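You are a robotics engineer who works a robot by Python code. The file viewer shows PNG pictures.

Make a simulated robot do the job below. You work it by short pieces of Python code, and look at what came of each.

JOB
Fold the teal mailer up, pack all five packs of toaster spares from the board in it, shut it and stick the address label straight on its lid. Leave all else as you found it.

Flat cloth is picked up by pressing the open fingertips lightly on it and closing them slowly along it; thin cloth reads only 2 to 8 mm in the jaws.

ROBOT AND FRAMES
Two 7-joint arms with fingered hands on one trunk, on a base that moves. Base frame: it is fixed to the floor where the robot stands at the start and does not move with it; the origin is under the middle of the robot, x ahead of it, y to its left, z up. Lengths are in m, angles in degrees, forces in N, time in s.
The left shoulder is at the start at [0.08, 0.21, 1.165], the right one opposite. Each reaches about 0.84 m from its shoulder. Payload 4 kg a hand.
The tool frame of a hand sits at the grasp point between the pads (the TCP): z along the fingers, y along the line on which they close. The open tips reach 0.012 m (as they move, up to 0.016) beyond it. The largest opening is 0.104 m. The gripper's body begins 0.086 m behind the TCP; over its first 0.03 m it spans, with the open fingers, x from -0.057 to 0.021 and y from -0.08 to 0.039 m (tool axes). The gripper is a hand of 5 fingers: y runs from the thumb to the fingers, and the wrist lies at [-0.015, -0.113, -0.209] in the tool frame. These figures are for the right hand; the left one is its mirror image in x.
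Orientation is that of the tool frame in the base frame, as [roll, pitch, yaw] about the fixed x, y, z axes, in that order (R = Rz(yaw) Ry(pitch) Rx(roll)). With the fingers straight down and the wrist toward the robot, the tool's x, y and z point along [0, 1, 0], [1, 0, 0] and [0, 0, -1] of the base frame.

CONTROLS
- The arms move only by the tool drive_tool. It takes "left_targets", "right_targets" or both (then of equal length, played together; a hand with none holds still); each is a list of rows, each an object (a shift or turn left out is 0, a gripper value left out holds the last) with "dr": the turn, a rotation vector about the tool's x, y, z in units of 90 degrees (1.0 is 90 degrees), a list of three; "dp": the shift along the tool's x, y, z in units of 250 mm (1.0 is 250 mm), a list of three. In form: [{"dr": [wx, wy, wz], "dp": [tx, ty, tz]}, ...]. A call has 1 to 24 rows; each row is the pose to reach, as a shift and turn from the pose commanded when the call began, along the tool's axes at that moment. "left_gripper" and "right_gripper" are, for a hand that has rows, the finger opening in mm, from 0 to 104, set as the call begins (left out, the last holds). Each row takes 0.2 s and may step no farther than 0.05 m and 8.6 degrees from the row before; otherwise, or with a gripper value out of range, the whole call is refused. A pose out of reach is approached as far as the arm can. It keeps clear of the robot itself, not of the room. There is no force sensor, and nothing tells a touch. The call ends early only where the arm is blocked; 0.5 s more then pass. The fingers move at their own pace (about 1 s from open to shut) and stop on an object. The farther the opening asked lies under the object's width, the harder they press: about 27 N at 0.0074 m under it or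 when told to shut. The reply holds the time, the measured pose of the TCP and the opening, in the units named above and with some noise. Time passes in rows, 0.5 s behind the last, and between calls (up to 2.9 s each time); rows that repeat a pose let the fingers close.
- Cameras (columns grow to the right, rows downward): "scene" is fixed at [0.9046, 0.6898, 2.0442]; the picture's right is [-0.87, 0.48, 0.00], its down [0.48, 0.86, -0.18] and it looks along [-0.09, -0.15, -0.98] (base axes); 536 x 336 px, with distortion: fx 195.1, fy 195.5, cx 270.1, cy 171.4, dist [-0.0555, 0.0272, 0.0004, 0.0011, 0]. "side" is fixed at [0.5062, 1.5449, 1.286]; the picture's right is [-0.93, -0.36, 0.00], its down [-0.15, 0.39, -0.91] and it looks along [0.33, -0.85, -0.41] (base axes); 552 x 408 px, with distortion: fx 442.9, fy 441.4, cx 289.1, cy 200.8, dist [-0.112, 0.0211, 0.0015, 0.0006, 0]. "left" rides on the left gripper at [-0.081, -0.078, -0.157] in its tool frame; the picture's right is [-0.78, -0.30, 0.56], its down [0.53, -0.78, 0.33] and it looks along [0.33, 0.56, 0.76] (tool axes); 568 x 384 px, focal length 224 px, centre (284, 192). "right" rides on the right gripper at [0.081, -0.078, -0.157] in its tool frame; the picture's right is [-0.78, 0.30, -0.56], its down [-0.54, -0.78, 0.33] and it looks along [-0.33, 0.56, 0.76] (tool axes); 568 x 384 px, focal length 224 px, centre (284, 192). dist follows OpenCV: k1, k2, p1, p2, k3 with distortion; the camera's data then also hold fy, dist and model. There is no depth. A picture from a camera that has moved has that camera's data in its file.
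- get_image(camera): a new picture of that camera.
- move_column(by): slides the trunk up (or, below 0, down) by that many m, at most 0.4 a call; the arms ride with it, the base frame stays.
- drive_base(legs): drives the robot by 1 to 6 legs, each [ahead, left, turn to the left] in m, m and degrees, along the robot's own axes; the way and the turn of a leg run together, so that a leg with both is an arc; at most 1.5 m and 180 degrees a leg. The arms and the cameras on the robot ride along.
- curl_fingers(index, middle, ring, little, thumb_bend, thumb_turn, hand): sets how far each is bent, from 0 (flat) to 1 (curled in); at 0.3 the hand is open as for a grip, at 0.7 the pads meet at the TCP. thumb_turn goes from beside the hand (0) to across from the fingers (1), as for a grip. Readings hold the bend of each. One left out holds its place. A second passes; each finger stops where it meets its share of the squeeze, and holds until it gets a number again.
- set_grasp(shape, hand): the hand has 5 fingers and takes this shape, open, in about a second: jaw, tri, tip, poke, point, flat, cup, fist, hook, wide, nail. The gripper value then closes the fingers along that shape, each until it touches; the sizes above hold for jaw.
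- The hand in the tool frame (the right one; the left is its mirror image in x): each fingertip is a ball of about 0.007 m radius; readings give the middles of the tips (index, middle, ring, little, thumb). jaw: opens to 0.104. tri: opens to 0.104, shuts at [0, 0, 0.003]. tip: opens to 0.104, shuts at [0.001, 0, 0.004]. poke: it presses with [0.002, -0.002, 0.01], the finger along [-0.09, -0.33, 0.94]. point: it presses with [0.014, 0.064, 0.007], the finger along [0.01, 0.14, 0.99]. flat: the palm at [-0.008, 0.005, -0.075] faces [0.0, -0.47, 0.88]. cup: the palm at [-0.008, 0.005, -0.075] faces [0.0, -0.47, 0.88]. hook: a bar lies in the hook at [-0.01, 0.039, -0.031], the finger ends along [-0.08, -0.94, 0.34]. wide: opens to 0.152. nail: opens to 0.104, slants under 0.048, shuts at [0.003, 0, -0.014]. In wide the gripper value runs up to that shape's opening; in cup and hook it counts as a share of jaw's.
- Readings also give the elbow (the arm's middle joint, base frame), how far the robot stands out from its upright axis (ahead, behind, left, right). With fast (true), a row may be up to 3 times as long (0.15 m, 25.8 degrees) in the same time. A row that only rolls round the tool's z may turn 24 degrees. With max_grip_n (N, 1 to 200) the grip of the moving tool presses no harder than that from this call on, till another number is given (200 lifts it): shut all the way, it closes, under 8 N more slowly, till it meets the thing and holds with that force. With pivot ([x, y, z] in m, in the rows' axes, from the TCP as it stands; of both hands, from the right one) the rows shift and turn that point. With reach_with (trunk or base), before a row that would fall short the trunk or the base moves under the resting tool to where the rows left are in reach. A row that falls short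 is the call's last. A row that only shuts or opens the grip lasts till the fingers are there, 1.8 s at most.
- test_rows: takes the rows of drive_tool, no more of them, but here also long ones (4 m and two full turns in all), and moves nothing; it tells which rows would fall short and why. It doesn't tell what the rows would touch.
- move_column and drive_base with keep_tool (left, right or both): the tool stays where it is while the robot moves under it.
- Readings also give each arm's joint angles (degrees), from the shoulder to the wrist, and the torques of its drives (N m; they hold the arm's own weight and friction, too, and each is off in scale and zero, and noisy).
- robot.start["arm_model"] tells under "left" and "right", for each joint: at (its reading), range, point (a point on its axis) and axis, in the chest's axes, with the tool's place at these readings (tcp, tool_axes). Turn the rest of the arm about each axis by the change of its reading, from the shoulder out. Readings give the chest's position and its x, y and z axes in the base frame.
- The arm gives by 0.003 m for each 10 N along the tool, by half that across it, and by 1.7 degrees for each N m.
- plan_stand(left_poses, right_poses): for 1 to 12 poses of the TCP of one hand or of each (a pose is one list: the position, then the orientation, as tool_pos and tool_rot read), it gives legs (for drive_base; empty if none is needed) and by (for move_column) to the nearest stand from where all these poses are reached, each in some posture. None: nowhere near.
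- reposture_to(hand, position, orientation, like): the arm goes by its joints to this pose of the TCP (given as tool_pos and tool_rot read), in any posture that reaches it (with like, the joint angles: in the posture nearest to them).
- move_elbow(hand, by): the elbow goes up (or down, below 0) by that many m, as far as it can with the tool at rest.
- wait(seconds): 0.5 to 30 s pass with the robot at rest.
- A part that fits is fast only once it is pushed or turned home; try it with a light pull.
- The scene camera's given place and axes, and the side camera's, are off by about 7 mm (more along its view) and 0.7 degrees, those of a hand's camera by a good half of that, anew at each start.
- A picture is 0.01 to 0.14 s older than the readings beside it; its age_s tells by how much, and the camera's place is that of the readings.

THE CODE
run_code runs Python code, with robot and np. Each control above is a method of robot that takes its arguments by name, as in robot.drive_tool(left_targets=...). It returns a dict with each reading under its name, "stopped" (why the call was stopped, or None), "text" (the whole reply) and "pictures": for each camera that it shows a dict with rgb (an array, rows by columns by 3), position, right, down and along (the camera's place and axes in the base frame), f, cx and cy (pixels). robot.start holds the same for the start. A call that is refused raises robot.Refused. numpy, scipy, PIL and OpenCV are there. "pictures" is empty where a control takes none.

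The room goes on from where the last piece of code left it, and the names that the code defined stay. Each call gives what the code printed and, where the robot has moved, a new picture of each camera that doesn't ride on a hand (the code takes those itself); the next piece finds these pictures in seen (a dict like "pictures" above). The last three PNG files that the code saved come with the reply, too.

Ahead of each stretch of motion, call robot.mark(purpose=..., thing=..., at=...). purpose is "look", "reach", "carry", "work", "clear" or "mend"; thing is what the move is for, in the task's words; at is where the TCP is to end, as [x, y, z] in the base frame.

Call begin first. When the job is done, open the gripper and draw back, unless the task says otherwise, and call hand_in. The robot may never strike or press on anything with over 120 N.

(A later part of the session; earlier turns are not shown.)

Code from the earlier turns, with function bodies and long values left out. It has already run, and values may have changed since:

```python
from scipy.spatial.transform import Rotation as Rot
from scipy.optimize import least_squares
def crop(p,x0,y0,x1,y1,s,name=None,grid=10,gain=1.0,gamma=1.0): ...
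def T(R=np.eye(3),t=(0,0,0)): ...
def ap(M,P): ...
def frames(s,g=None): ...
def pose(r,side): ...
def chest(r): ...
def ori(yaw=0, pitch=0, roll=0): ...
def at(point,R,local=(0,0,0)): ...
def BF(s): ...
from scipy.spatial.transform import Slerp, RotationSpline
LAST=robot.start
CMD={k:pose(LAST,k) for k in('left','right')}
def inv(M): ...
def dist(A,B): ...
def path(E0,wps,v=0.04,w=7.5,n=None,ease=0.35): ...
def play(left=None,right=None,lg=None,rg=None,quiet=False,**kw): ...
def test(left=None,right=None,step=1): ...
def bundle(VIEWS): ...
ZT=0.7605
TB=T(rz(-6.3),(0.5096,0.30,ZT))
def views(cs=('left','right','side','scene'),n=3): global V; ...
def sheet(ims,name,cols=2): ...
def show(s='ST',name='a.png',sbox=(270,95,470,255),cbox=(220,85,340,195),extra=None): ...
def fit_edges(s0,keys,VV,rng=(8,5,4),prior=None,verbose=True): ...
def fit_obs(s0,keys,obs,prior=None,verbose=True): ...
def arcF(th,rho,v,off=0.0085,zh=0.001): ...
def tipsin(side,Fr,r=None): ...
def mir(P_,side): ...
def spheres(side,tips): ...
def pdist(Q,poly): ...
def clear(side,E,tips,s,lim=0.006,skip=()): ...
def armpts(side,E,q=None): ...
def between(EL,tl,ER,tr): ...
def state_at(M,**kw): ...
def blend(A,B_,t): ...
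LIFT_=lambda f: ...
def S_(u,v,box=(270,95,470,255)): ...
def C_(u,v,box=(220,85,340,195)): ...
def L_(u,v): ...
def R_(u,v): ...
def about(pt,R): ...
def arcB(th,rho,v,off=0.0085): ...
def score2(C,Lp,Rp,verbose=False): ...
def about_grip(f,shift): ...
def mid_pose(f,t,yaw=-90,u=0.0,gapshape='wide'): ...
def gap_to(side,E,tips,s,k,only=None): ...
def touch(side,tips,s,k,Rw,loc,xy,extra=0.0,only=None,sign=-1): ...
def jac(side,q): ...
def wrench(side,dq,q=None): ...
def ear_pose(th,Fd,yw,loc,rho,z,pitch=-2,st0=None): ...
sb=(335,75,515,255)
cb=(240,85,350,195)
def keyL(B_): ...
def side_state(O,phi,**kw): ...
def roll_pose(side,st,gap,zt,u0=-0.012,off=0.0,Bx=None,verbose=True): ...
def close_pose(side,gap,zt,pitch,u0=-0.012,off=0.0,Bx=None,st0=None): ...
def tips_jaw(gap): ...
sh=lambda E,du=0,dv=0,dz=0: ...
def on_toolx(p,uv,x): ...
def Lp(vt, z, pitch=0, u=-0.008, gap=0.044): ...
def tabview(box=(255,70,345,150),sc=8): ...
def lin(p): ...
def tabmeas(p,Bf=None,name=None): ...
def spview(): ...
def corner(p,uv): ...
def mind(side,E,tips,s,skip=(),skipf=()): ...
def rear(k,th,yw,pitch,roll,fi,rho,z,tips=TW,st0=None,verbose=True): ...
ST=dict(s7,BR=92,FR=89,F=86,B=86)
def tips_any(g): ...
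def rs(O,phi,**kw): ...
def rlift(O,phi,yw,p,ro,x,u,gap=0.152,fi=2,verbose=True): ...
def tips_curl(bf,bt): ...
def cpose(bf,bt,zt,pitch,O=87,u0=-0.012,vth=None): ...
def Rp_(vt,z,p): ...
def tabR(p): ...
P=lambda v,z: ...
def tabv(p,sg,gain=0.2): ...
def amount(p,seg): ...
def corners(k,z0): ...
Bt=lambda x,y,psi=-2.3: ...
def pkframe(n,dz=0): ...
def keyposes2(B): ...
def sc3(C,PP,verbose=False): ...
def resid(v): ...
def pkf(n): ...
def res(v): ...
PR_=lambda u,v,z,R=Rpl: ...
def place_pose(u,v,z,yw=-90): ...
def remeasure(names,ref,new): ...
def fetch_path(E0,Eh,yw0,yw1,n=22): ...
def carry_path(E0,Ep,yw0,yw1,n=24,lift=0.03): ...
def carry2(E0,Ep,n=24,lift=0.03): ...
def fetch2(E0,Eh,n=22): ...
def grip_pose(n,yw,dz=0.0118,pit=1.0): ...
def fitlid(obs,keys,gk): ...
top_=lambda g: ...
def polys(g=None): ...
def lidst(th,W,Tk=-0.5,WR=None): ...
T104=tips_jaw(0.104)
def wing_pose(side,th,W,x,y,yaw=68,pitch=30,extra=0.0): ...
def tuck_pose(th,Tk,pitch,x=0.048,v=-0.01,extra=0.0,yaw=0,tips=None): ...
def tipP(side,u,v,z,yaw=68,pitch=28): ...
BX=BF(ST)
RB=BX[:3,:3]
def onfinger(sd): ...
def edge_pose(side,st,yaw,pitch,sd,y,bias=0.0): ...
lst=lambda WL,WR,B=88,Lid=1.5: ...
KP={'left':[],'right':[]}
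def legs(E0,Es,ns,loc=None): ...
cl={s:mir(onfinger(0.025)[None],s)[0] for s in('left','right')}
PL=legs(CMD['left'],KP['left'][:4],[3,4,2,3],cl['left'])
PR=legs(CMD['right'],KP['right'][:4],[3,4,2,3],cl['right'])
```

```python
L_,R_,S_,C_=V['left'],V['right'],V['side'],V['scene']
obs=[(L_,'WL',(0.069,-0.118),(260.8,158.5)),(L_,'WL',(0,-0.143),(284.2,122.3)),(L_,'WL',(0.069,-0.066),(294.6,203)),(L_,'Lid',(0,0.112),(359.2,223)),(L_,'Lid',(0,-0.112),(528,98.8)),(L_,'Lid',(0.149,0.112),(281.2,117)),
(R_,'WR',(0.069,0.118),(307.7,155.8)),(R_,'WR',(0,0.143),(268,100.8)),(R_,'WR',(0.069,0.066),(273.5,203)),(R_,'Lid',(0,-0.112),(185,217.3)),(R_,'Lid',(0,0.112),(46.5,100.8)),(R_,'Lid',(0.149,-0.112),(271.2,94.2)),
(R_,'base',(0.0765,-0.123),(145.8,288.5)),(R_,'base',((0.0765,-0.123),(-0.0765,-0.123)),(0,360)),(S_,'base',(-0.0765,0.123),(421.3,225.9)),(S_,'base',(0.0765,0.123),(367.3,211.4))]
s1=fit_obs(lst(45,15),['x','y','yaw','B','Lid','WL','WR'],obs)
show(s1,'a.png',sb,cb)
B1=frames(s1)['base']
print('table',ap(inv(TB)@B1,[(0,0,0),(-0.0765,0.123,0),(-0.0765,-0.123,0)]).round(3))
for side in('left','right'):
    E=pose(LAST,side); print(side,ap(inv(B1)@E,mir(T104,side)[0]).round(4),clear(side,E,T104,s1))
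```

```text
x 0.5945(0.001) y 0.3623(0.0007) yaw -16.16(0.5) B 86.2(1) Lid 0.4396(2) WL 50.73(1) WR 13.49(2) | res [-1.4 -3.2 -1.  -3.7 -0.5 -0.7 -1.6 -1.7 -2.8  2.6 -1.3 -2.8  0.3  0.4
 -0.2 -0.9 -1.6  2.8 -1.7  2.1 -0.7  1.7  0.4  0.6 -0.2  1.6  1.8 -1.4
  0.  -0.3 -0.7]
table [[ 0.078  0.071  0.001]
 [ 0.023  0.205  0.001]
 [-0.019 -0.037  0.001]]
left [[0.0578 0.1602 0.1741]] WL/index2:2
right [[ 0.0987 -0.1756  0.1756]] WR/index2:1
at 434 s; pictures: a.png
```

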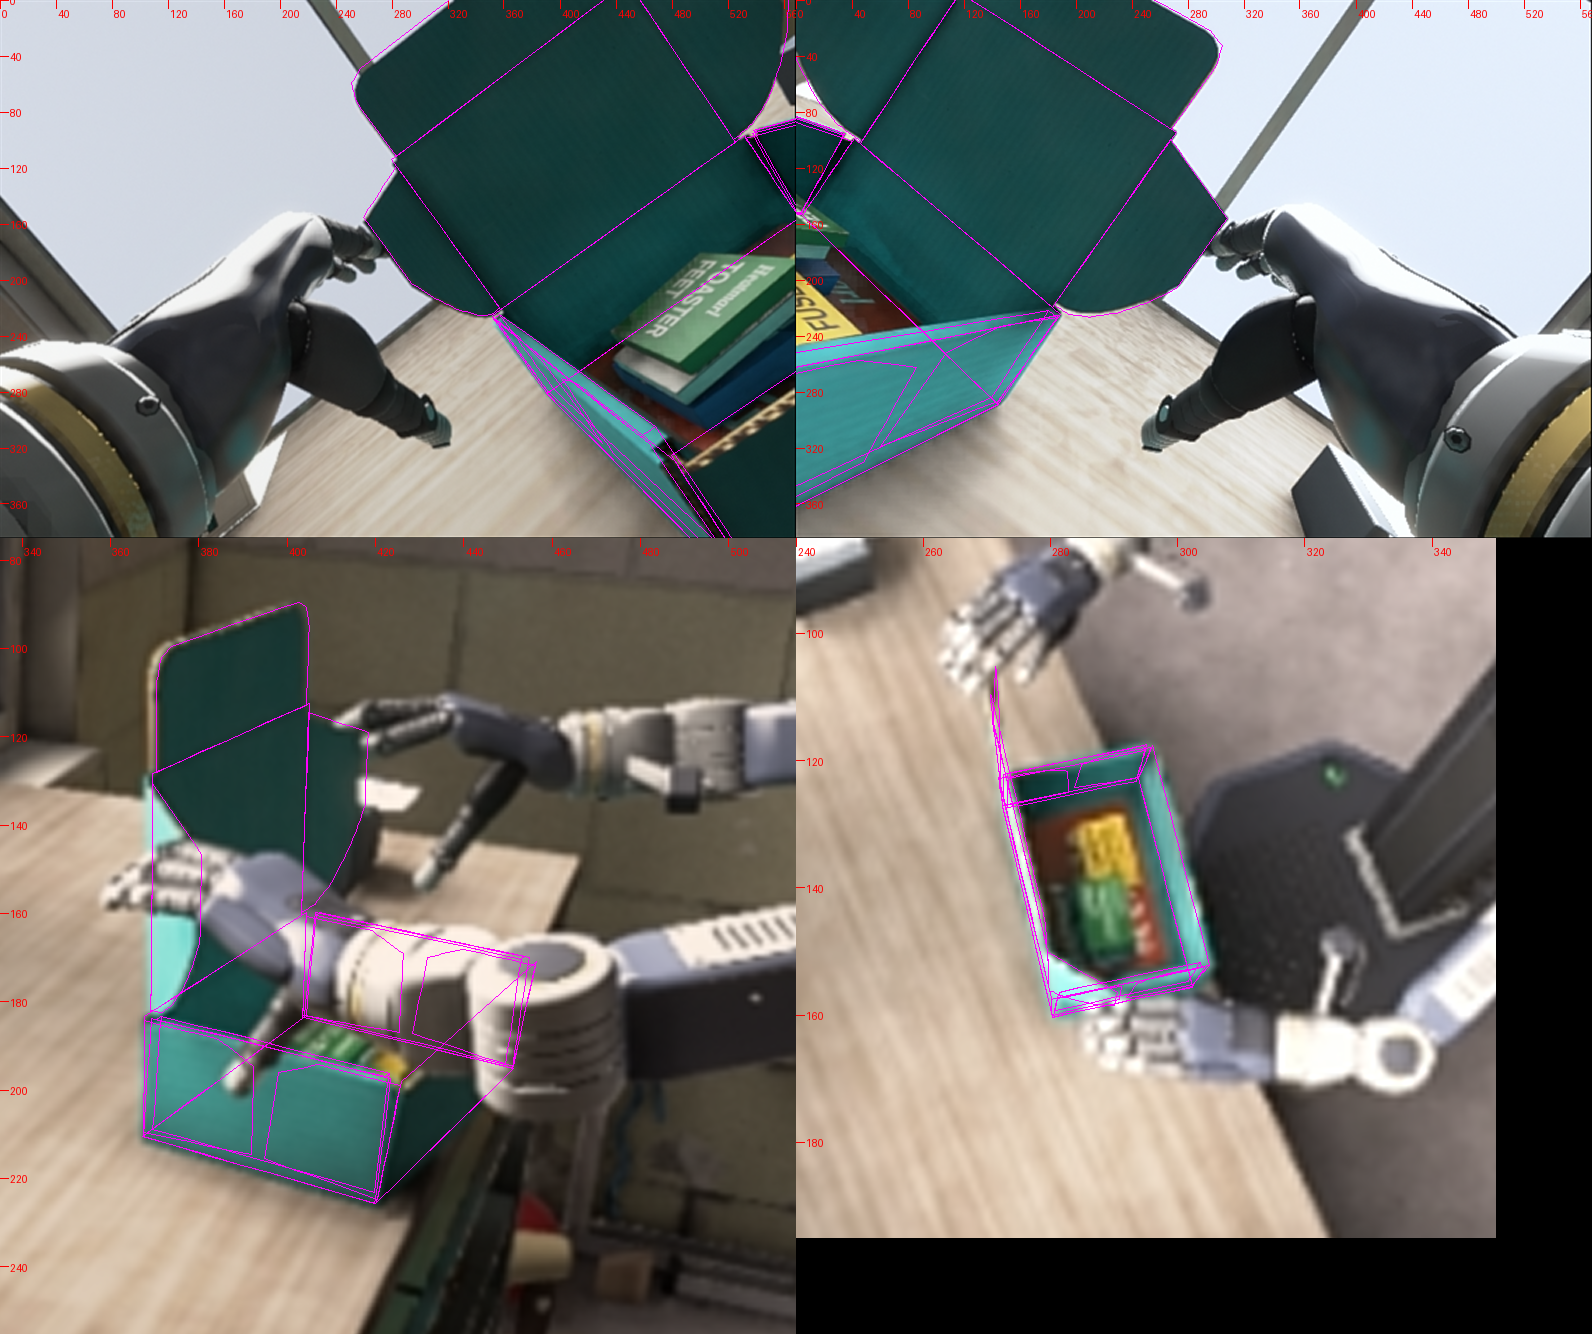

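```python
S1=dict(s1)
def edges(s): 
    Fm=frames(s); return ap(Fm['WL'],(0.069,-0.108,0))[0],ap(Fm['WR'],(0.069,0.108,0))[0]
eL,eR=edges(S1); print('edges in old BX',ap(inv(BX),[eL,eR]).round(4),np.linalg.norm(eL-eR))
def state_for(eL2,eR2,WL,s0=S1):
    def res(v):
        s=dict(s0,x=v[0],y=v[1],yaw=v[2],WR=v[3],WL=WL); a,b=edges(s); return np.r_[(a-eL2)[:2],(b-eR2)[:2]]*1000
    o=least_squares(res,[s0['x'],s0['y'],s0['yaw'],40],x_scale=[.001,.001,1,1]); return dict(s0,x=o.x[0],y=o.x[1],yaw=o.x[2],WR=o.x[3],WL=WL)
for dl,dr in((0.008,0.030),(0.015,0.035)):
    EL=sh(pose(LAST,'left'),0,-dl); ER=sh(pose(LAST,'right'),0,dr)
    for WL in(55,62,70,78,85):
        s=state_for(eL+RB@[0,-dl,0],eR+RB@[0,dr,0],WL)
        print(dl,dr,'WL',WL,'WR %.0f yaw %.1f'%(s['WR'],s['yaw']),ap(inv(TB),(s['x'],s['y'],ZT))[0][:2].round(3),'| L',clear('left',EL,T104,s,0.012),'| R',clear('right',ER,T104,s,0.012))
```

```text
edges in old BX [[ 0.038   0.1668  0.1905]
 [ 0.0382 -0.1697  0.1883]] 0.33656718301562005
0.008 0.03 WL 55 WR 59 yaw -9.3 [0.099 0.061] | L WL/index2:2 WL/indexT:7 WL/index1:11 | R WR/index2:1 WR/indexT:6 WR/index1:7
0.008 0.03 WL 62 WR 52 yaw -11.0 [0.099 0.069] | L WL/index2:2 WL/indexT:5 WL/index1:11 | R WR/index2:1 WR/index1:7 WR/indexT:8
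0.008 0.03 WL 70 WR 43 yaw -13.3 [0.098 0.079] | L WL/index2:2 WL/indexT:3 WL/index1:11 | R WR/index2:1 WR/index1:7 WR/indexT:10
0.008 0.03 WL 78 WR 31 yaw -15.8 [0.097 0.089] | L WL/indexT:1 WL/index2:1 WL/index1:11 | R WR/index2:1 WR/index1:7
0.008 0.03 WL 85 WR 19 yaw -18.7 [0.094 0.1  ] | L WL/indexT:-1 WL/index2:0 WL/index1:11 | R WR/index2:1 WR/index1:7
0.015 0.035 WL 55 WR 70 yaw -8.1 [0.101 0.053] | L WL/index2:2 WL/indexT:7 WL/index1:11 | R WR/index2:1 WR/indexT:1 WR/index1:7
0.015 0.035 WL 62 WR 64 yaw -9.6 [0.102 0.061] | L WL/index2:2 WL/indexT:5 WL/index1:11 | R WR/index2:1 WR/indexT:4 WR/index1:7
0.015 0.035 WL 70 WR 55 yaw -11.4 [0.102 0.071] | L WL/index2:2 WL/indexT:2 WL/index1:11 | R WR/index2:1 WR/indexT:6 WR/index1:7
0.015 0.035 WL 78 WR 46 yaw -13.4 [0.101 0.081] | L WL/indexT:0 WL/index2:1 WL/index1:11 | R WR/index2:1 WR/index1:7 WR/indexT:9
0.015 0.035 WL 85 WR 36 yaw -15.3 [0.1  0.09] | L WL/indexT:-2 WL/index2:-1 WL/index1:11 | R WR/index2:1 WR/index1:7 WR/indexT:12
at 434 s; pictures: none, as the robot has not moved
```

```python
EL=sh(CMD['left'],0.0,-0.018); ER=sh(CMD['right'],0.0,0.037)
robot.mark(purpose='work',thing='teal mailer (lid wings)',at=ER[:3,3].round(3).tolist())
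r=play(left=path(CMD['left'],[EL],n=7),right=path(CMD['right'],[ER],n=7))
s=state_for(eL+RB@[0,-0.018,0],eR+RB@[0,0.037,0],68)
views(); show(s,'a.png',sb,cb)
```

```text
reply: ["left joints allow a turn about the tool's z of: [140.0, -140.0]", "right joints allow a turn about the tool's z of: [40.0, -140.0]"]
left pos [0.0275 0.1707 0.1335] lag mm [-1.2  1.  -0.4] deg 0.4 gap 0.1047 q [16, -11, 4, 87, 98, -45, -105] tq [-2.52, 2.3, -0.89, 5.62, 0.68, -0.9, -0.26]
right pos [ 0.0287 -0.1532  0.1323] lag mm [-0.1 -2.5 -1.6] deg 0.6 gap 0.1049 q [-10, -16, 16, 90, 111, -30, -112] tq [-2.19, 3.89, -1.06, 9.3, 0.44, -1.78, 0.18]
t 436.2 stopped None
at 436 s; pictures: scene, side, a.png
```

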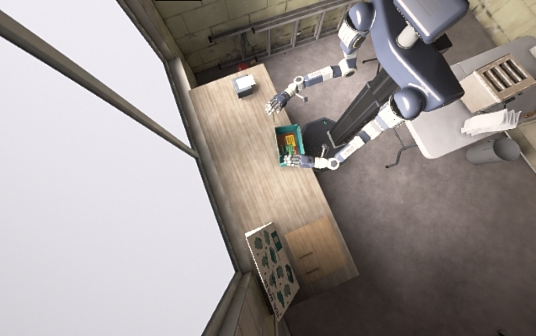

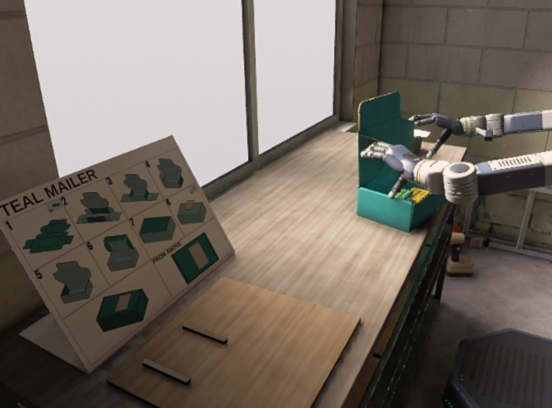

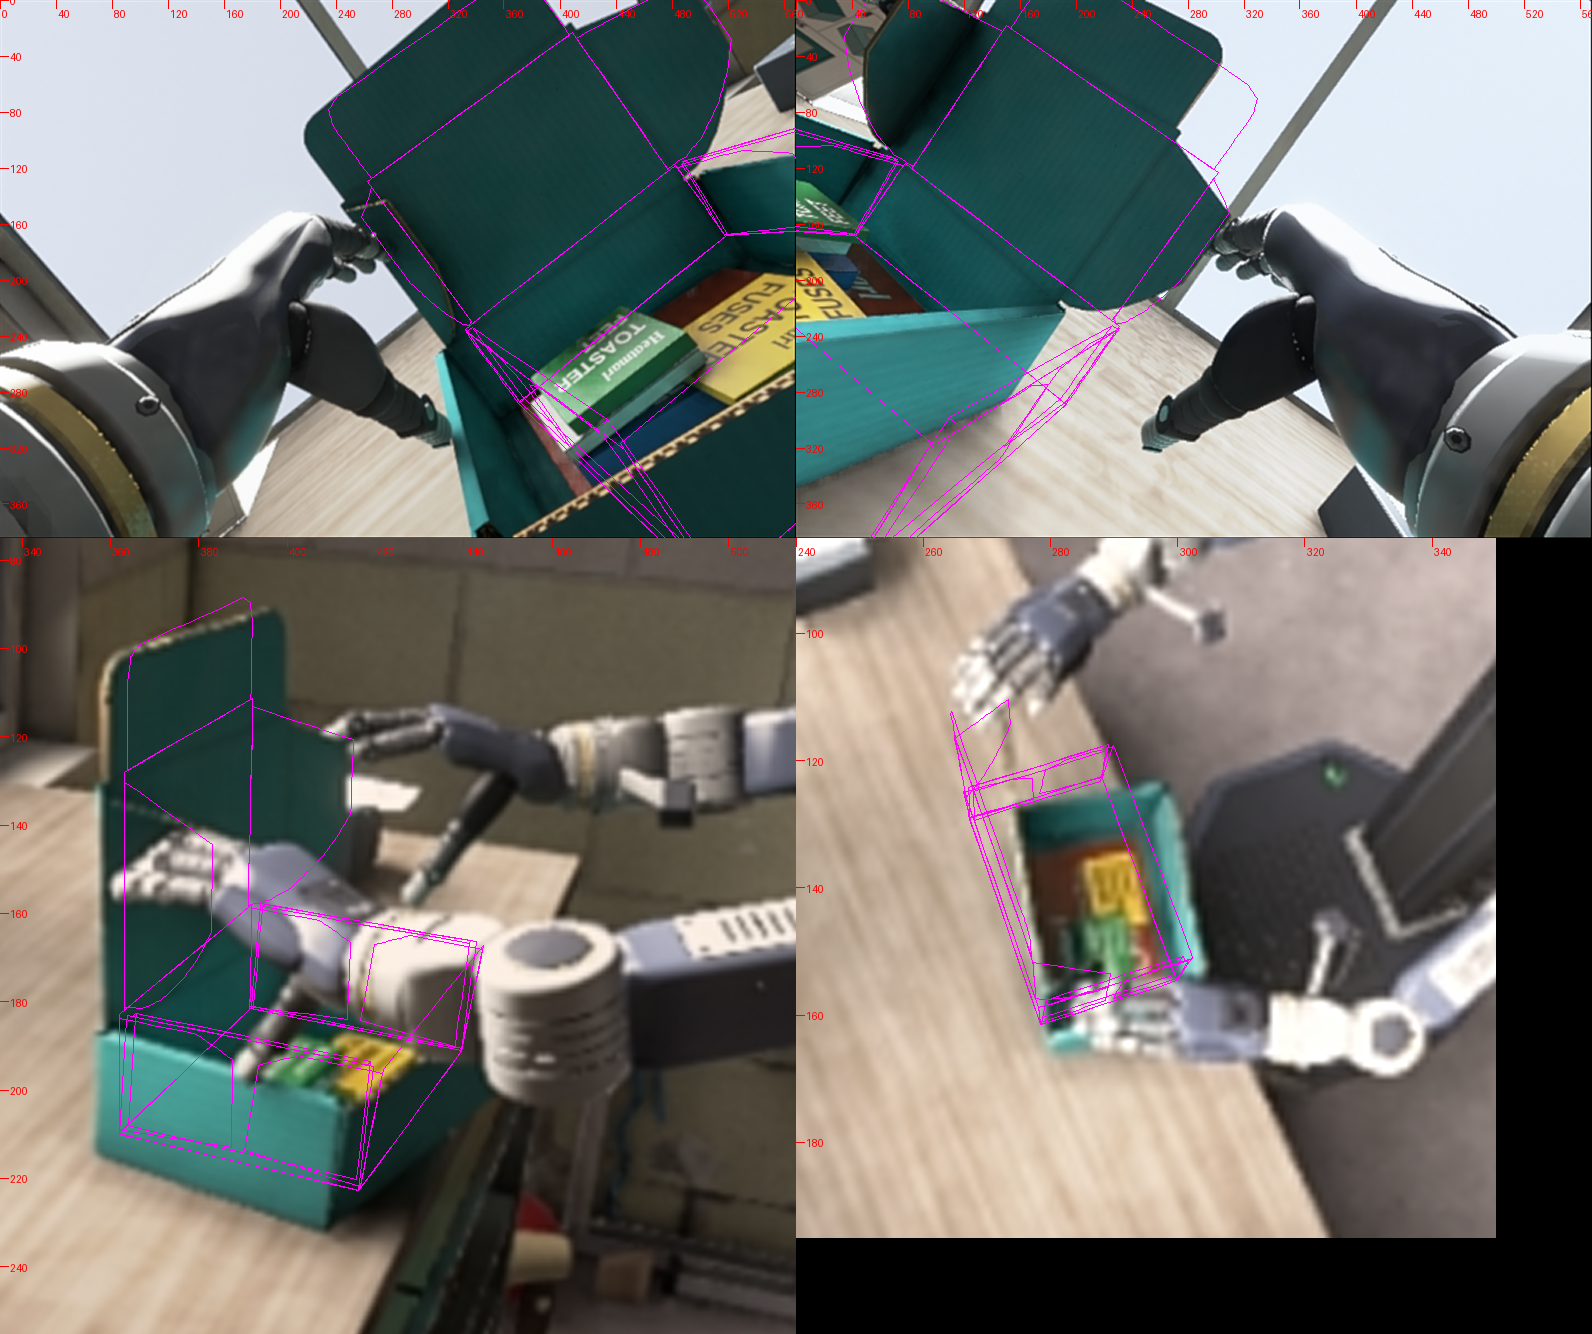

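```python
sheet([crop(V['left'],200,0,568,384,2.4,None,20,gain=2.0),crop(V['right'],0,0,338,384,2.4,None,20,gain=1.6)],'a.png')
sheet([crop(V['side'],340,75,480,240,5.5,None,10),crop(V['scene'],255,95,320,175,11,None,10)],'b.png')
```

```text
at 436 s; pictures: a.png, b.png
```

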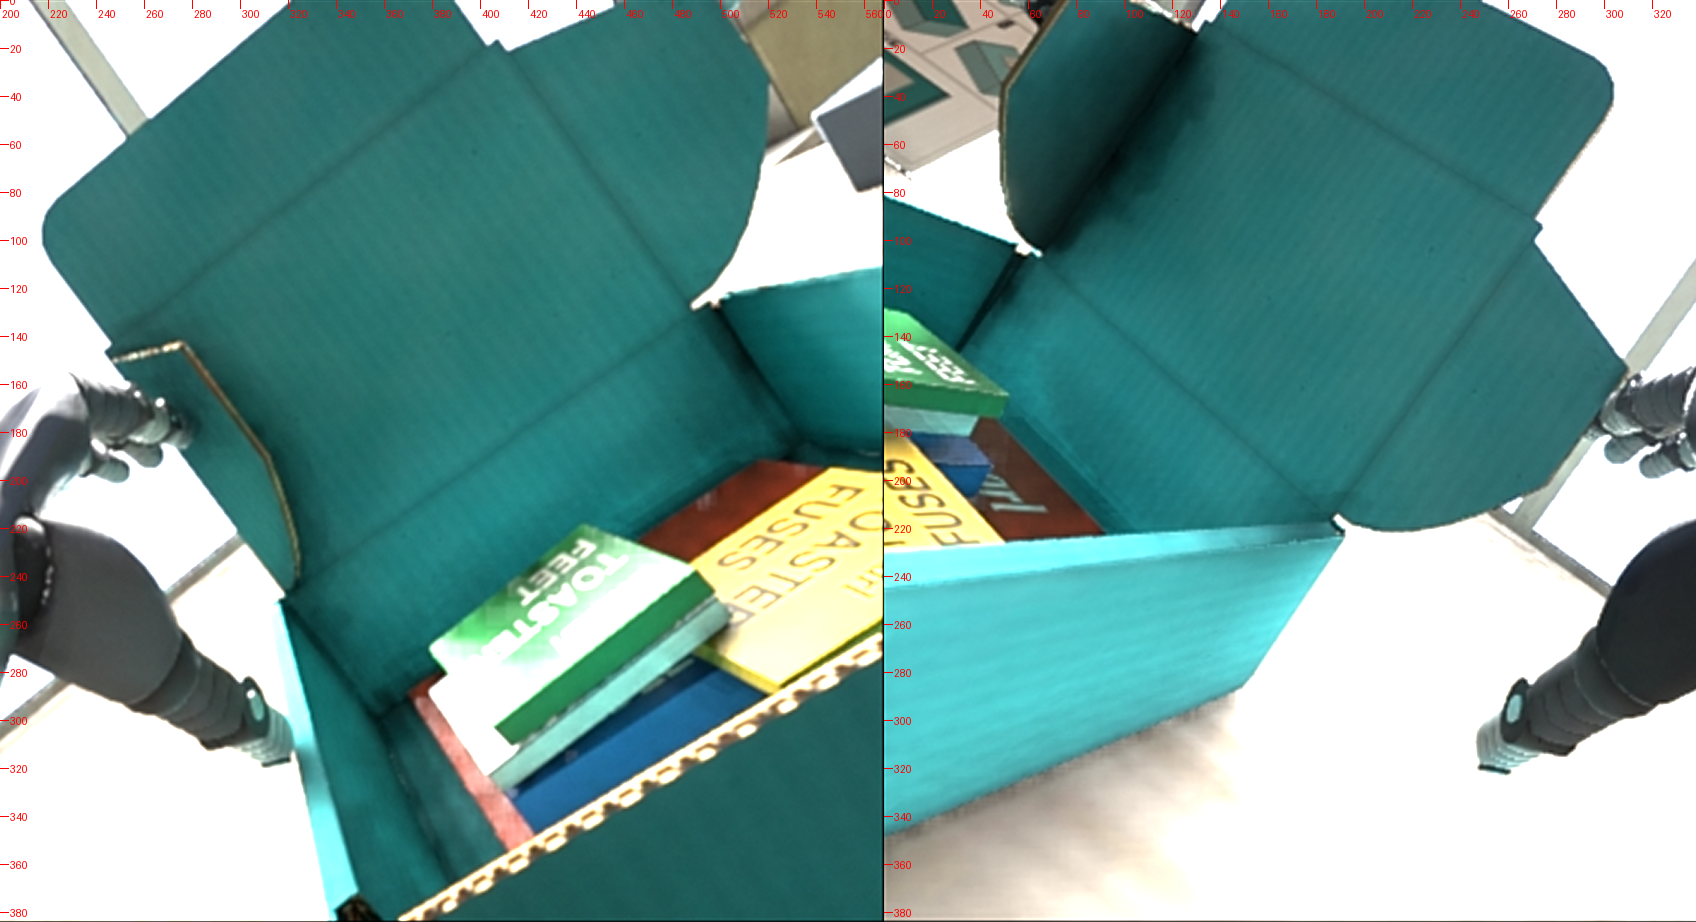

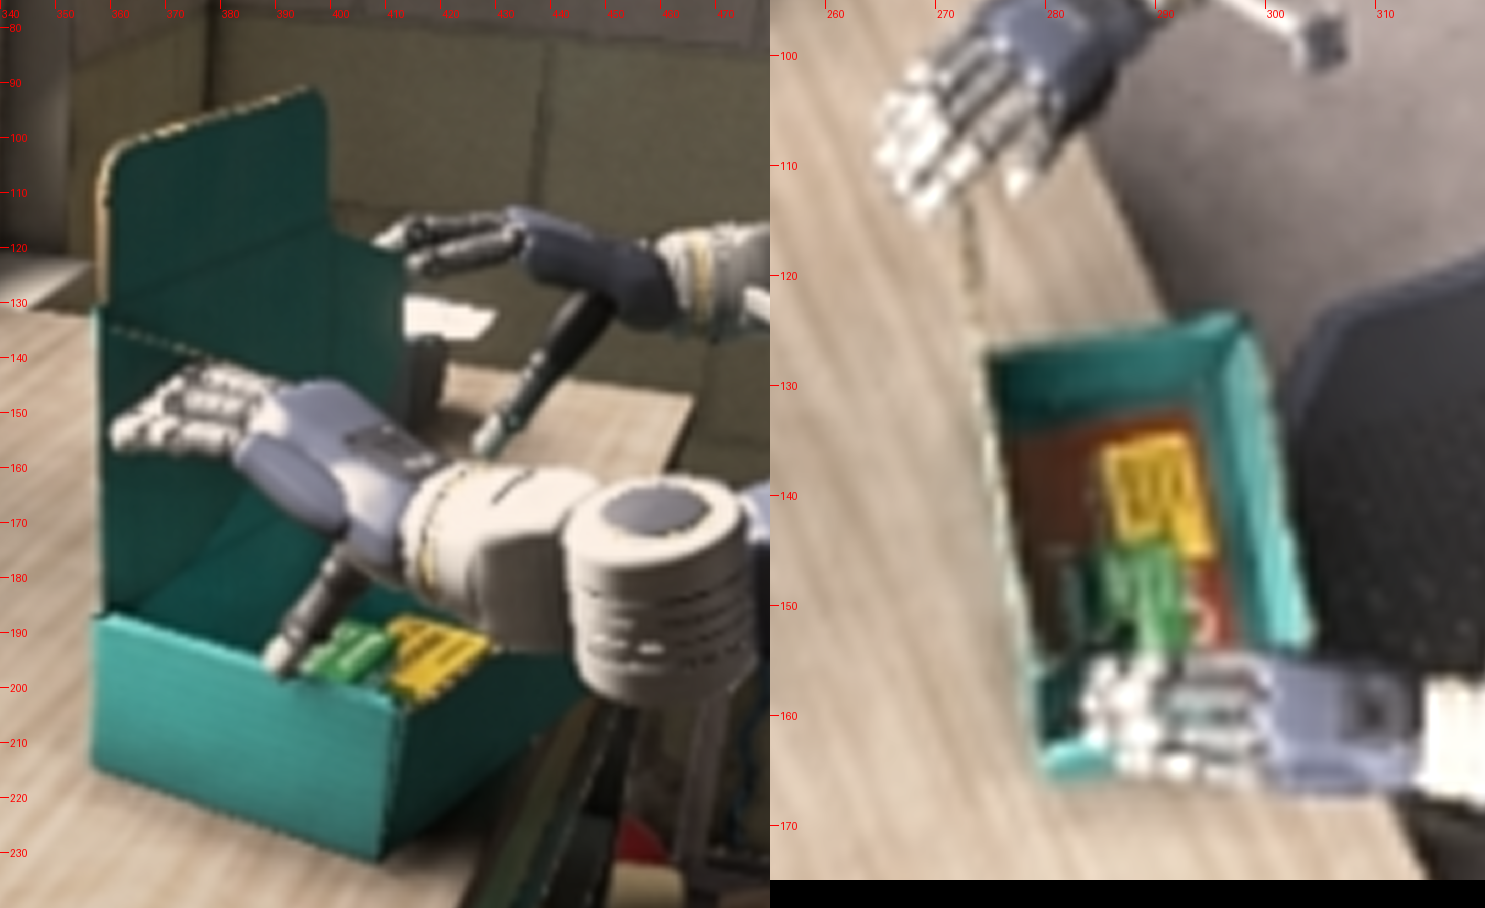

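```python
L_,R_,S_,C_=V['left'],V['right'],V['side'],V['scene']
l=lambda x,y:(200+x/2.4,y/2.4); r_=lambda x,y:((x-884)/2.4,y/2.4)
obs=[(L_,'WL',(0.069,-0.118),l(183,345)),(L_,'WL',(0,-0.143),l(117,361)),(L_,'WL',(0.069,-0.066),l(270,462)),(L_,'Lid',(0,0.112),l(292,592)),(L_,'Lid',(0,-0.112),l(692,305)),(L_,'Lid',(0.149,-0.112),l(497,40)),(L_,'WR',(0.069,0.066),l(770,75)),
(R_,'WR',(0.069,0.118),r_(1631,366)),(R_,'WR',(0,0.143),r_(1534,241)),(R_,'WR',(0.069,0.066),r_(1549,486)),(R_,'Lid',(0,-0.112),r_(1337,517)),(R_,'Lid',(0,0.112),r_(1042,256)),(R_,'Lid',(0.149,-0.112),r_(1542,227)),(R_,'Lid',(0.149,0.112),r_(1207,20)),(R_,'WL',(0.069,-0.066),r_(1002,85)),
(R_,'base',(0.0765,-0.123),r_(1240,688)),(R_,'base',((0.0765,-0.123),(-0.0765,-0.123)),r_(884,835)),(S_,'base',(-0.0765,0.123),(340+381/5.5,75+863/5.5)),(S_,'base',(0.0765,0.123),(340+92/5.5,75+766/5.5))]
s2=fit_obs(dict(S1,WL=100,WR=15,y=S1['y']+0.03,yaw=-20),['x','y','yaw','B','Lid','WL','WR'],obs)
show(s2,'a.png',sb,cb)
B2=frames(s2)['base']
print('table',ap(inv(TB)@B2,[(0,0,0),(-0.0765,0.123,0),(-0.0765,-0.123,0)]).round(3))
for side in('left','right'):
    E=pose(LAST,side); print(side,ap(inv(B2)@E,mir(T104,side)).round(4).tolist(),clear(side,E,T104,s2,0.015))
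```

```text
x 0.6104(0.001) y 0.3999(0.0006) yaw -19.74(0.3) B 85.46(1) Lid 0.736(1) WL 117.8(0.7) WR 9.73(2) | res [-0.2 -1.7 -2.2 -2.1 -2.1 -3.3 -3.6 -0.7 -1.1  3.4  1.6 -0.3  0.4  0.9
 -1.3  3.8  0.1  0.9 -2.7  1.9 -1.8  1.8  0.   0.6  0.5  1.8 -0.4 -0.6
 -0.2  0.1 -0.2  0.1  0.4 -1.1 -0.6 -0.  -0.1]
table [[ 0.089  0.11   0.001]
 [ 0.043  0.248  0.001]
 [-0.014  0.008  0.001]]
left [[0.0505, 0.1028, 0.1748], [0.0553, 0.1191, 0.1742], [0.0571, 0.1362, 0.1776], [0.045, 0.1546, 0.1881], [-0.0256, 0.1279, 0.0867]] SL/thumbT:0 OL/thumbT:0 WL/indexT:1 IL/thumbT:5 FL/thumbT:5 WL/index2:7 SL/thumb:10
right [[0.1001, -0.1725, 0.1735], [0.1102, -0.1862, 0.1727], [0.1177, -0.2017, 0.1759], [0.1126, -0.2232, 0.1863], [0.0361, -0.2214, 0.0857]] WR/index2:-3 WR/index1:7 WR/indexT:13 WR/middle2:14
at 436 s; pictures: a.png
```

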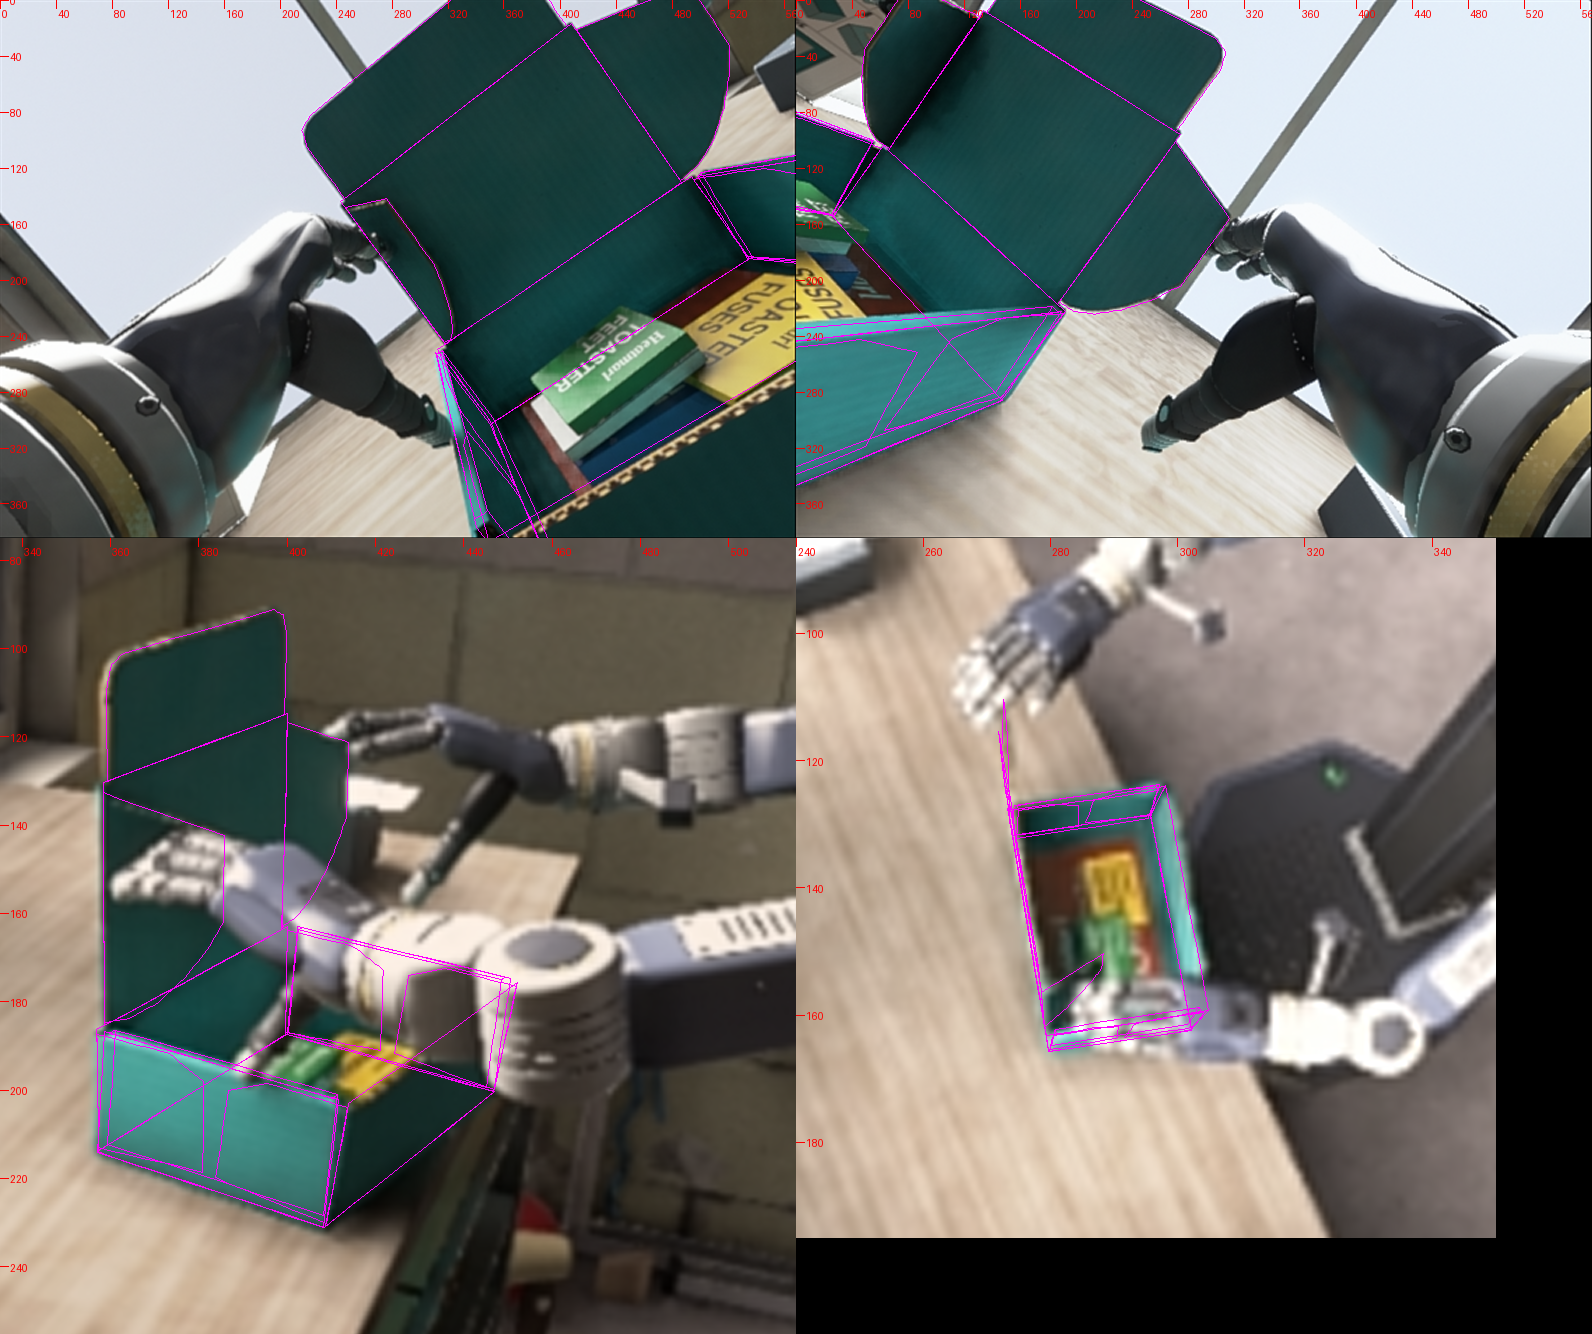

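```python
S2=dict(s2); B2=frames(S2)['base']; B2[2,3]=BX[2,3]
print(BX[2,3],frames(S2)['base'][2,3])
TL=mir(T104,'left'); TR=T104
# left fixture pose in the box frame
def fixture(u=-0.028,z=0.070,yaw=14,pitch=54,roll=0,v=0.1312): return at((u,v,z),ori(-yaw,pitch,roll),TL[4])
for roll in(0,-4,4):
    F_=fixture(roll=roll); print(roll,ap(F_,TL).round(4).tolist())
    for W in(95,100,105,110): print('   ',W,clear('left',B2@F_,T104,dict(S2,WL=W),0.008))
```

```text
0.7605 0.7612
0 [[0.0392, 0.1083, 0.1657], [0.0441, 0.1246, 0.1651], [0.0456, 0.1417, 0.1683], [0.0326, 0.1604, 0.177], [-0.028, 0.1312, 0.07]]
    95 WL/indexT:-8 WL/index2:-5 OL/thumbT:1 OL/thumb:1 SL/thumb:1 FL/thumbT:2 FL/thumb:3
    100 WL/indexT:-4 WL/index2:0 OL/thumbT:1 OL/thumb:1 SL/thumb:1 FL/thumbT:2 FL/thumb:3
    105 OL/thumbT:1 WL/indexT:1 OL/thumb:1 SL/thumb:1 FL/thumbT:2 FL/thumb:3 WL/index2:4
    110 OL/thumbT:1 OL/thumb:1 SL/thumb:1 FL/thumbT:2 FL/thumb:3 WL/indexT:5 SL/thumbT:5
-4 [[0.0408, 0.1148, 0.1659], [0.0457, 0.131, 0.1641], [0.0473, 0.1483, 0.1661], [0.0344, 0.1675, 0.1737], [-0.028, 0.1312, 0.07]]
    95 WL/indexT:-1 OL/thumbT:1 WL/index2:1 SL/thumb:2 OL/thumb:2 FL/thumbT:2 FL/thumb:4
    100 OL/thumbT:1 SL/thumb:2 OL/thumb:2 FL/thumbT:2 WL/indexT:3 FL/thumb:4 SL/thumbT:5
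    105 OL/thumbT:1 SL/thumb:2 OL/thumb:2 FL/thumbT:2 FL/thumb:4 SL/thumbT:5 IL/thumbT:6
    110 OL/thumbT:1 SL/thumb:2 OL/thumb:2 FL/thumbT:2 FL/thumb:4 SL/thumbT:5 IL/thumbT:6
4 [[0.0376, 0.1018, 0.165], [0.0425, 0.1181, 0.1656], [0.044, 0.135, 0.17], [0.0308, 0.1531, 0.1797], [-0.028, 0.1312, 0.07]]
    95 WL/index2:-7 WL/indexT:-3 OL/thumb:0 SL/thumb:0 OL/thumbT:1 WL/middleT:2 FL/thumbT:2
    100 WL/indexT:-7 WL/index2:-7 OL/thumb:0 SL/thumb:0 OL/thumbT:1 FL/thumbT:2 FL/thumb:2
    105 WL/indexT:-5 WL/index2:-2 OL/thumb:0 SL/thumb:0 OL/thumbT:1 FL/thumbT:2 FL/thumb:2
    110 WL/indexT:-1 OL/thumb:0 SL/thumb:0 OL/thumbT:1 FL/thumbT:2 FL/thumb:2 WL/index2:4
at 436 s; pictures: none, as the robot has not moved
```

```python
FX=fixture(u=-0.030,roll=-3,v=0.1305)
thb=ap(FX,TL[4])[0]; th0=ap(B2,thb)[0]; eR2=edges(S2)[1]
ERm=pose(LAST,'right')
def solveB(WR,dth,dR=np.zeros(3)):
    """box pose for a right-wing angle; the thumb moves along dth, the right edge is shifted by dR"""
    def res(v):
        s=dict(S2,x=v[0],y=v[1],yaw=v[2],WR=WR,WL=98); Bm=frames(s)['base']
        return np.r_[(ap(Bm,thb)[0]-th0-dth*v[3])[:2],(edges(s)[1]-eR2-dR)[:2]]*1000
    o=least_squares(res,[S2['x'],S2['y'],S2['yaw'],0],x_scale=[.001,.001,1,.001]); return dict(S2,x=o.x[0],y=o.x[1],yaw=o.x[2],WR=WR,WL=98),o.x[3]
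dth=TB[:3,:3]@np.array([0.1,-1,0])
for WR in(10,20,30,45,60,70,80,90):
    s,d=solveB(WR,dth); Bm=BF(s)
    print(WR,'s %.4f yaw %.1f'%(d,s['yaw']),ap(inv(TB),(s['x'],s['y'],ZT))[0][:2].round(3),'Rtip',ap(inv(Bm)@ERm,TR[0])[0].round(3),clear('right',ERm,T104,s,0.012))
```

```text
10 s 0.0002 yaw -19.7 [0.089 0.11 ] Rtip [ 0.1   -0.172  0.174] WR/index2:-3 WR/index1:7
20 s 0.0067 yaw -17.9 [0.094 0.104] Rtip [ 0.088 -0.17   0.174] WR/index2:-3 WR/index1:7 WR/indexT:11
30 s 0.0147 yaw -16.3 [0.099 0.096] Rtip [ 0.078 -0.166  0.174] WR/index2:-3 WR/index1:7 WR/indexT:9
45 s 0.0288 yaw -14.2 [0.105 0.082] Rtip [ 0.064 -0.155  0.174] WR/index2:-3 WR/indexT:4 WR/index1:7
60 s 0.0451 yaw -12.8 [0.11  0.066] Rtip [ 0.053 -0.142  0.174] WR/index2:-3 WR/indexT:-1 WR/index1:7
70 s 0.0568 yaw -12.2 [0.112 0.055] Rtip [ 0.048 -0.131  0.174] WR/indexT:-5 WR/index2:-4 WR/index1:7
80 s 0.0687 yaw -12.1 [0.114 0.043] Rtip [ 0.045 -0.119  0.174] WR/indexT:-8 WR/index2:-7 WR/index1:7 WR/middleT:7 WR/middle2:9
90 s 0.0806 yaw -12.4 [0.114 0.031] Rtip [ 0.044 -0.107  0.174] WR/index2:-7 WR/indexT:-4 WR/middleT:2 WR/middle2:5 WR/index1:7
at 436 s; pictures: none, as the robot has not moved
```

```python
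dRtot=TB[:3,:3]@np.array([0.024,0.0,0])
def stage(WR):
    f=np.clip((WR-10)/70,0,1); s,d=solveB(WR,dth,dRtot*f)
    return s,BF(s)@FX,T(t=dRtot*f)@CMD0R
CMD0R=CMD['right'].copy()
for WR in(10,25,40,55,70,80):
    s,EL,ER=stage(WR); print(WR,'yaw %.1f'%s['yaw'],ap(inv(TB),(s['x'],s['y'],ZT))[0][:2].round(3),'Rtip',ap(inv(BF(s))@ER,TR[0])[0].round(3),clear('right',ER,T104,s,0.008))
A1=B2@fixture(u=-0.028,z=0.085,yaw=14,pitch=50,roll=-1,v=0.136); A2=B2@fixture(u=-0.030,z=0.071,roll=-2.5,v=0.134)
s,EL,ER=stage(25); s40,EL40,ER40=stage(40)
PL=path(CMD['left'],[A1,A2,B2@FX,EL,EL40],v=[0.006,0.008,0.005,0.007,0.008],w=4)
nA=int(np.argmin([dist(E,B2@FX)[0] for E in PL]))+1
PR=[CMD['right']]*nA+path(CMD['right'],[ER40],n=len(PL)-nA,ease=0.1)
print(len(PL),nA); test(left=PL,right=PR)
for E in PL[:nA+1]: print(ap(inv(B2)@E,TL[[0,4]]).round(4).tolist(),clear('left',E,T104,S2,0.003,skip=('WL',)))
```

```text
10 yaw -19.7 [0.089 0.11 ] Rtip [ 0.099 -0.17   0.176] WR/index2:-6 WR/index1:6
25 yaw -16.2 [0.099 0.099] Rtip [ 0.083 -0.165  0.176] WR/index2:-6 WR/index1:6
40 yaw -13.0 [0.108 0.086] Rtip [ 0.068 -0.157  0.176] WR/index2:-6 WR/indexT:4 WR/index1:6
55 yaw -10.1 [0.116 0.071] Rtip [ 0.056 -0.145  0.176] WR/index2:-6 WR/indexT:0 WR/index1:6
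70 yaw -7.9 [0.123 0.053] Rtip [ 0.048 -0.13   0.176] WR/index2:-6 WR/indexT:-6 WR/index1:6
80 yaw -6.8 [0.127 0.041] Rtip [ 0.045 -0.119  0.176] WR/index2:-8 WR/indexT:-7 WR/index1:6 WR/middleT:7
8 5
left every row is in reach
left fingertips at the last pose, as now bent (base frame): [[0.688, 0.476, 0.926], [0.696, 0.49, 0.925], [0.702, 0.506, 0.926], [0.693, 0.528, 0.935], [0.626, 0.508, 0.83]]
right every row is in reach
right fingertips at the last pose, as now bent (base frame): [[0.657, 0.205, 0.938], [0.662, 0.189, 0.936], [0.663, 0.173, 0.94], [0.652, 0.153, 0.95], [0.58, 0.18, 0.849]]
[[0.0496, 0.1072, 0.176], [-0.026, 0.1318, 0.0872]] 
[[0.0468, 0.112, 0.1759], [-0.0276, 0.1354, 0.0858]] 
[[0.0431, 0.1142, 0.1729], [-0.0286, 0.1357, 0.0803]] 
[[0.0382, 0.1151, 0.1668], [-0.0301, 0.1339, 0.0709]] 
[[0.0396, 0.1108, 0.1659], [-0.0291, 0.1276, 0.07]] OL/thumbT:-3 SL/thumb:-2 OL/thumb:-2 FL/thumbT:-1 FL/thumb:0 IL/thumbT:3
[[0.0432, 0.1061, 0.1659], [-0.0263, 0.1198, 0.07]] SL/thumb:-10 OL/thumb:-9 FL/thumbT:-9 OL/thumbT:-7 FL/thumb:-6 IL/thumbT:-5 IL/thumb:-5
at 436 s; pictures: scene, side
```

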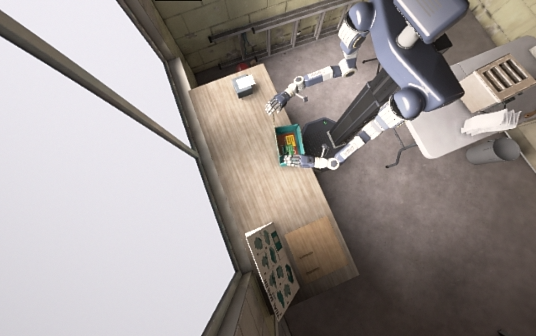

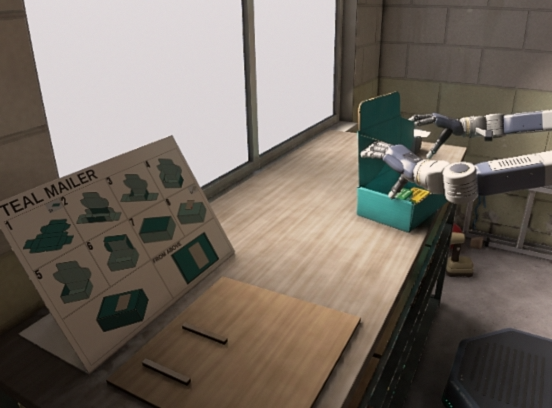

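```python
PA=path(CMD['left'],[A1,A2],n=4,ease=0.2); PB=path(A2,[B2@FX,EL,EL40],v=[0.006,0.006,0.007],n=6,ease=0.2)
PL=PA+PB; PR=[CMD['right']]*6+path(CMD['right'],[ER40],n=4,ease=0.2)
robot.mark(purpose='work',thing='teal mailer (right lid wing)',at=EL40[:3,3].round(3).tolist())
r=play(left=PL,right=PR)
views(); show(s40,'a.png',sb,cb)
```

```text
reply: ["left joints allow a turn about the tool's z of: [140.0, -30.0]", "right joints allow a turn about the tool's z of: [40.0, -140.0]"]
left pos [0.0244 0.1612 0.1184] lag mm [-1.1  3.8 -1.2] deg 0.4 gap 0.1004 q [19, -14, -4, 81, 120, -40, -125] tq [-2.03, 1.3, -1.75, 5.98, 0.49, -1.32, 0.06]
right pos [ 0.0407 -0.1501  0.1351] lag mm [ 1.7 -0.   1.2] deg 0.4 gap 0.1021 q [-10, -13, 16, 88, 109, -30, -110] tq [-1.59, 3.16, -0.39, 7.29, 0.26, -1.26, 0.17]
t 438.7 stopped None
at 439 s; pictures: scene, side, a.png
```

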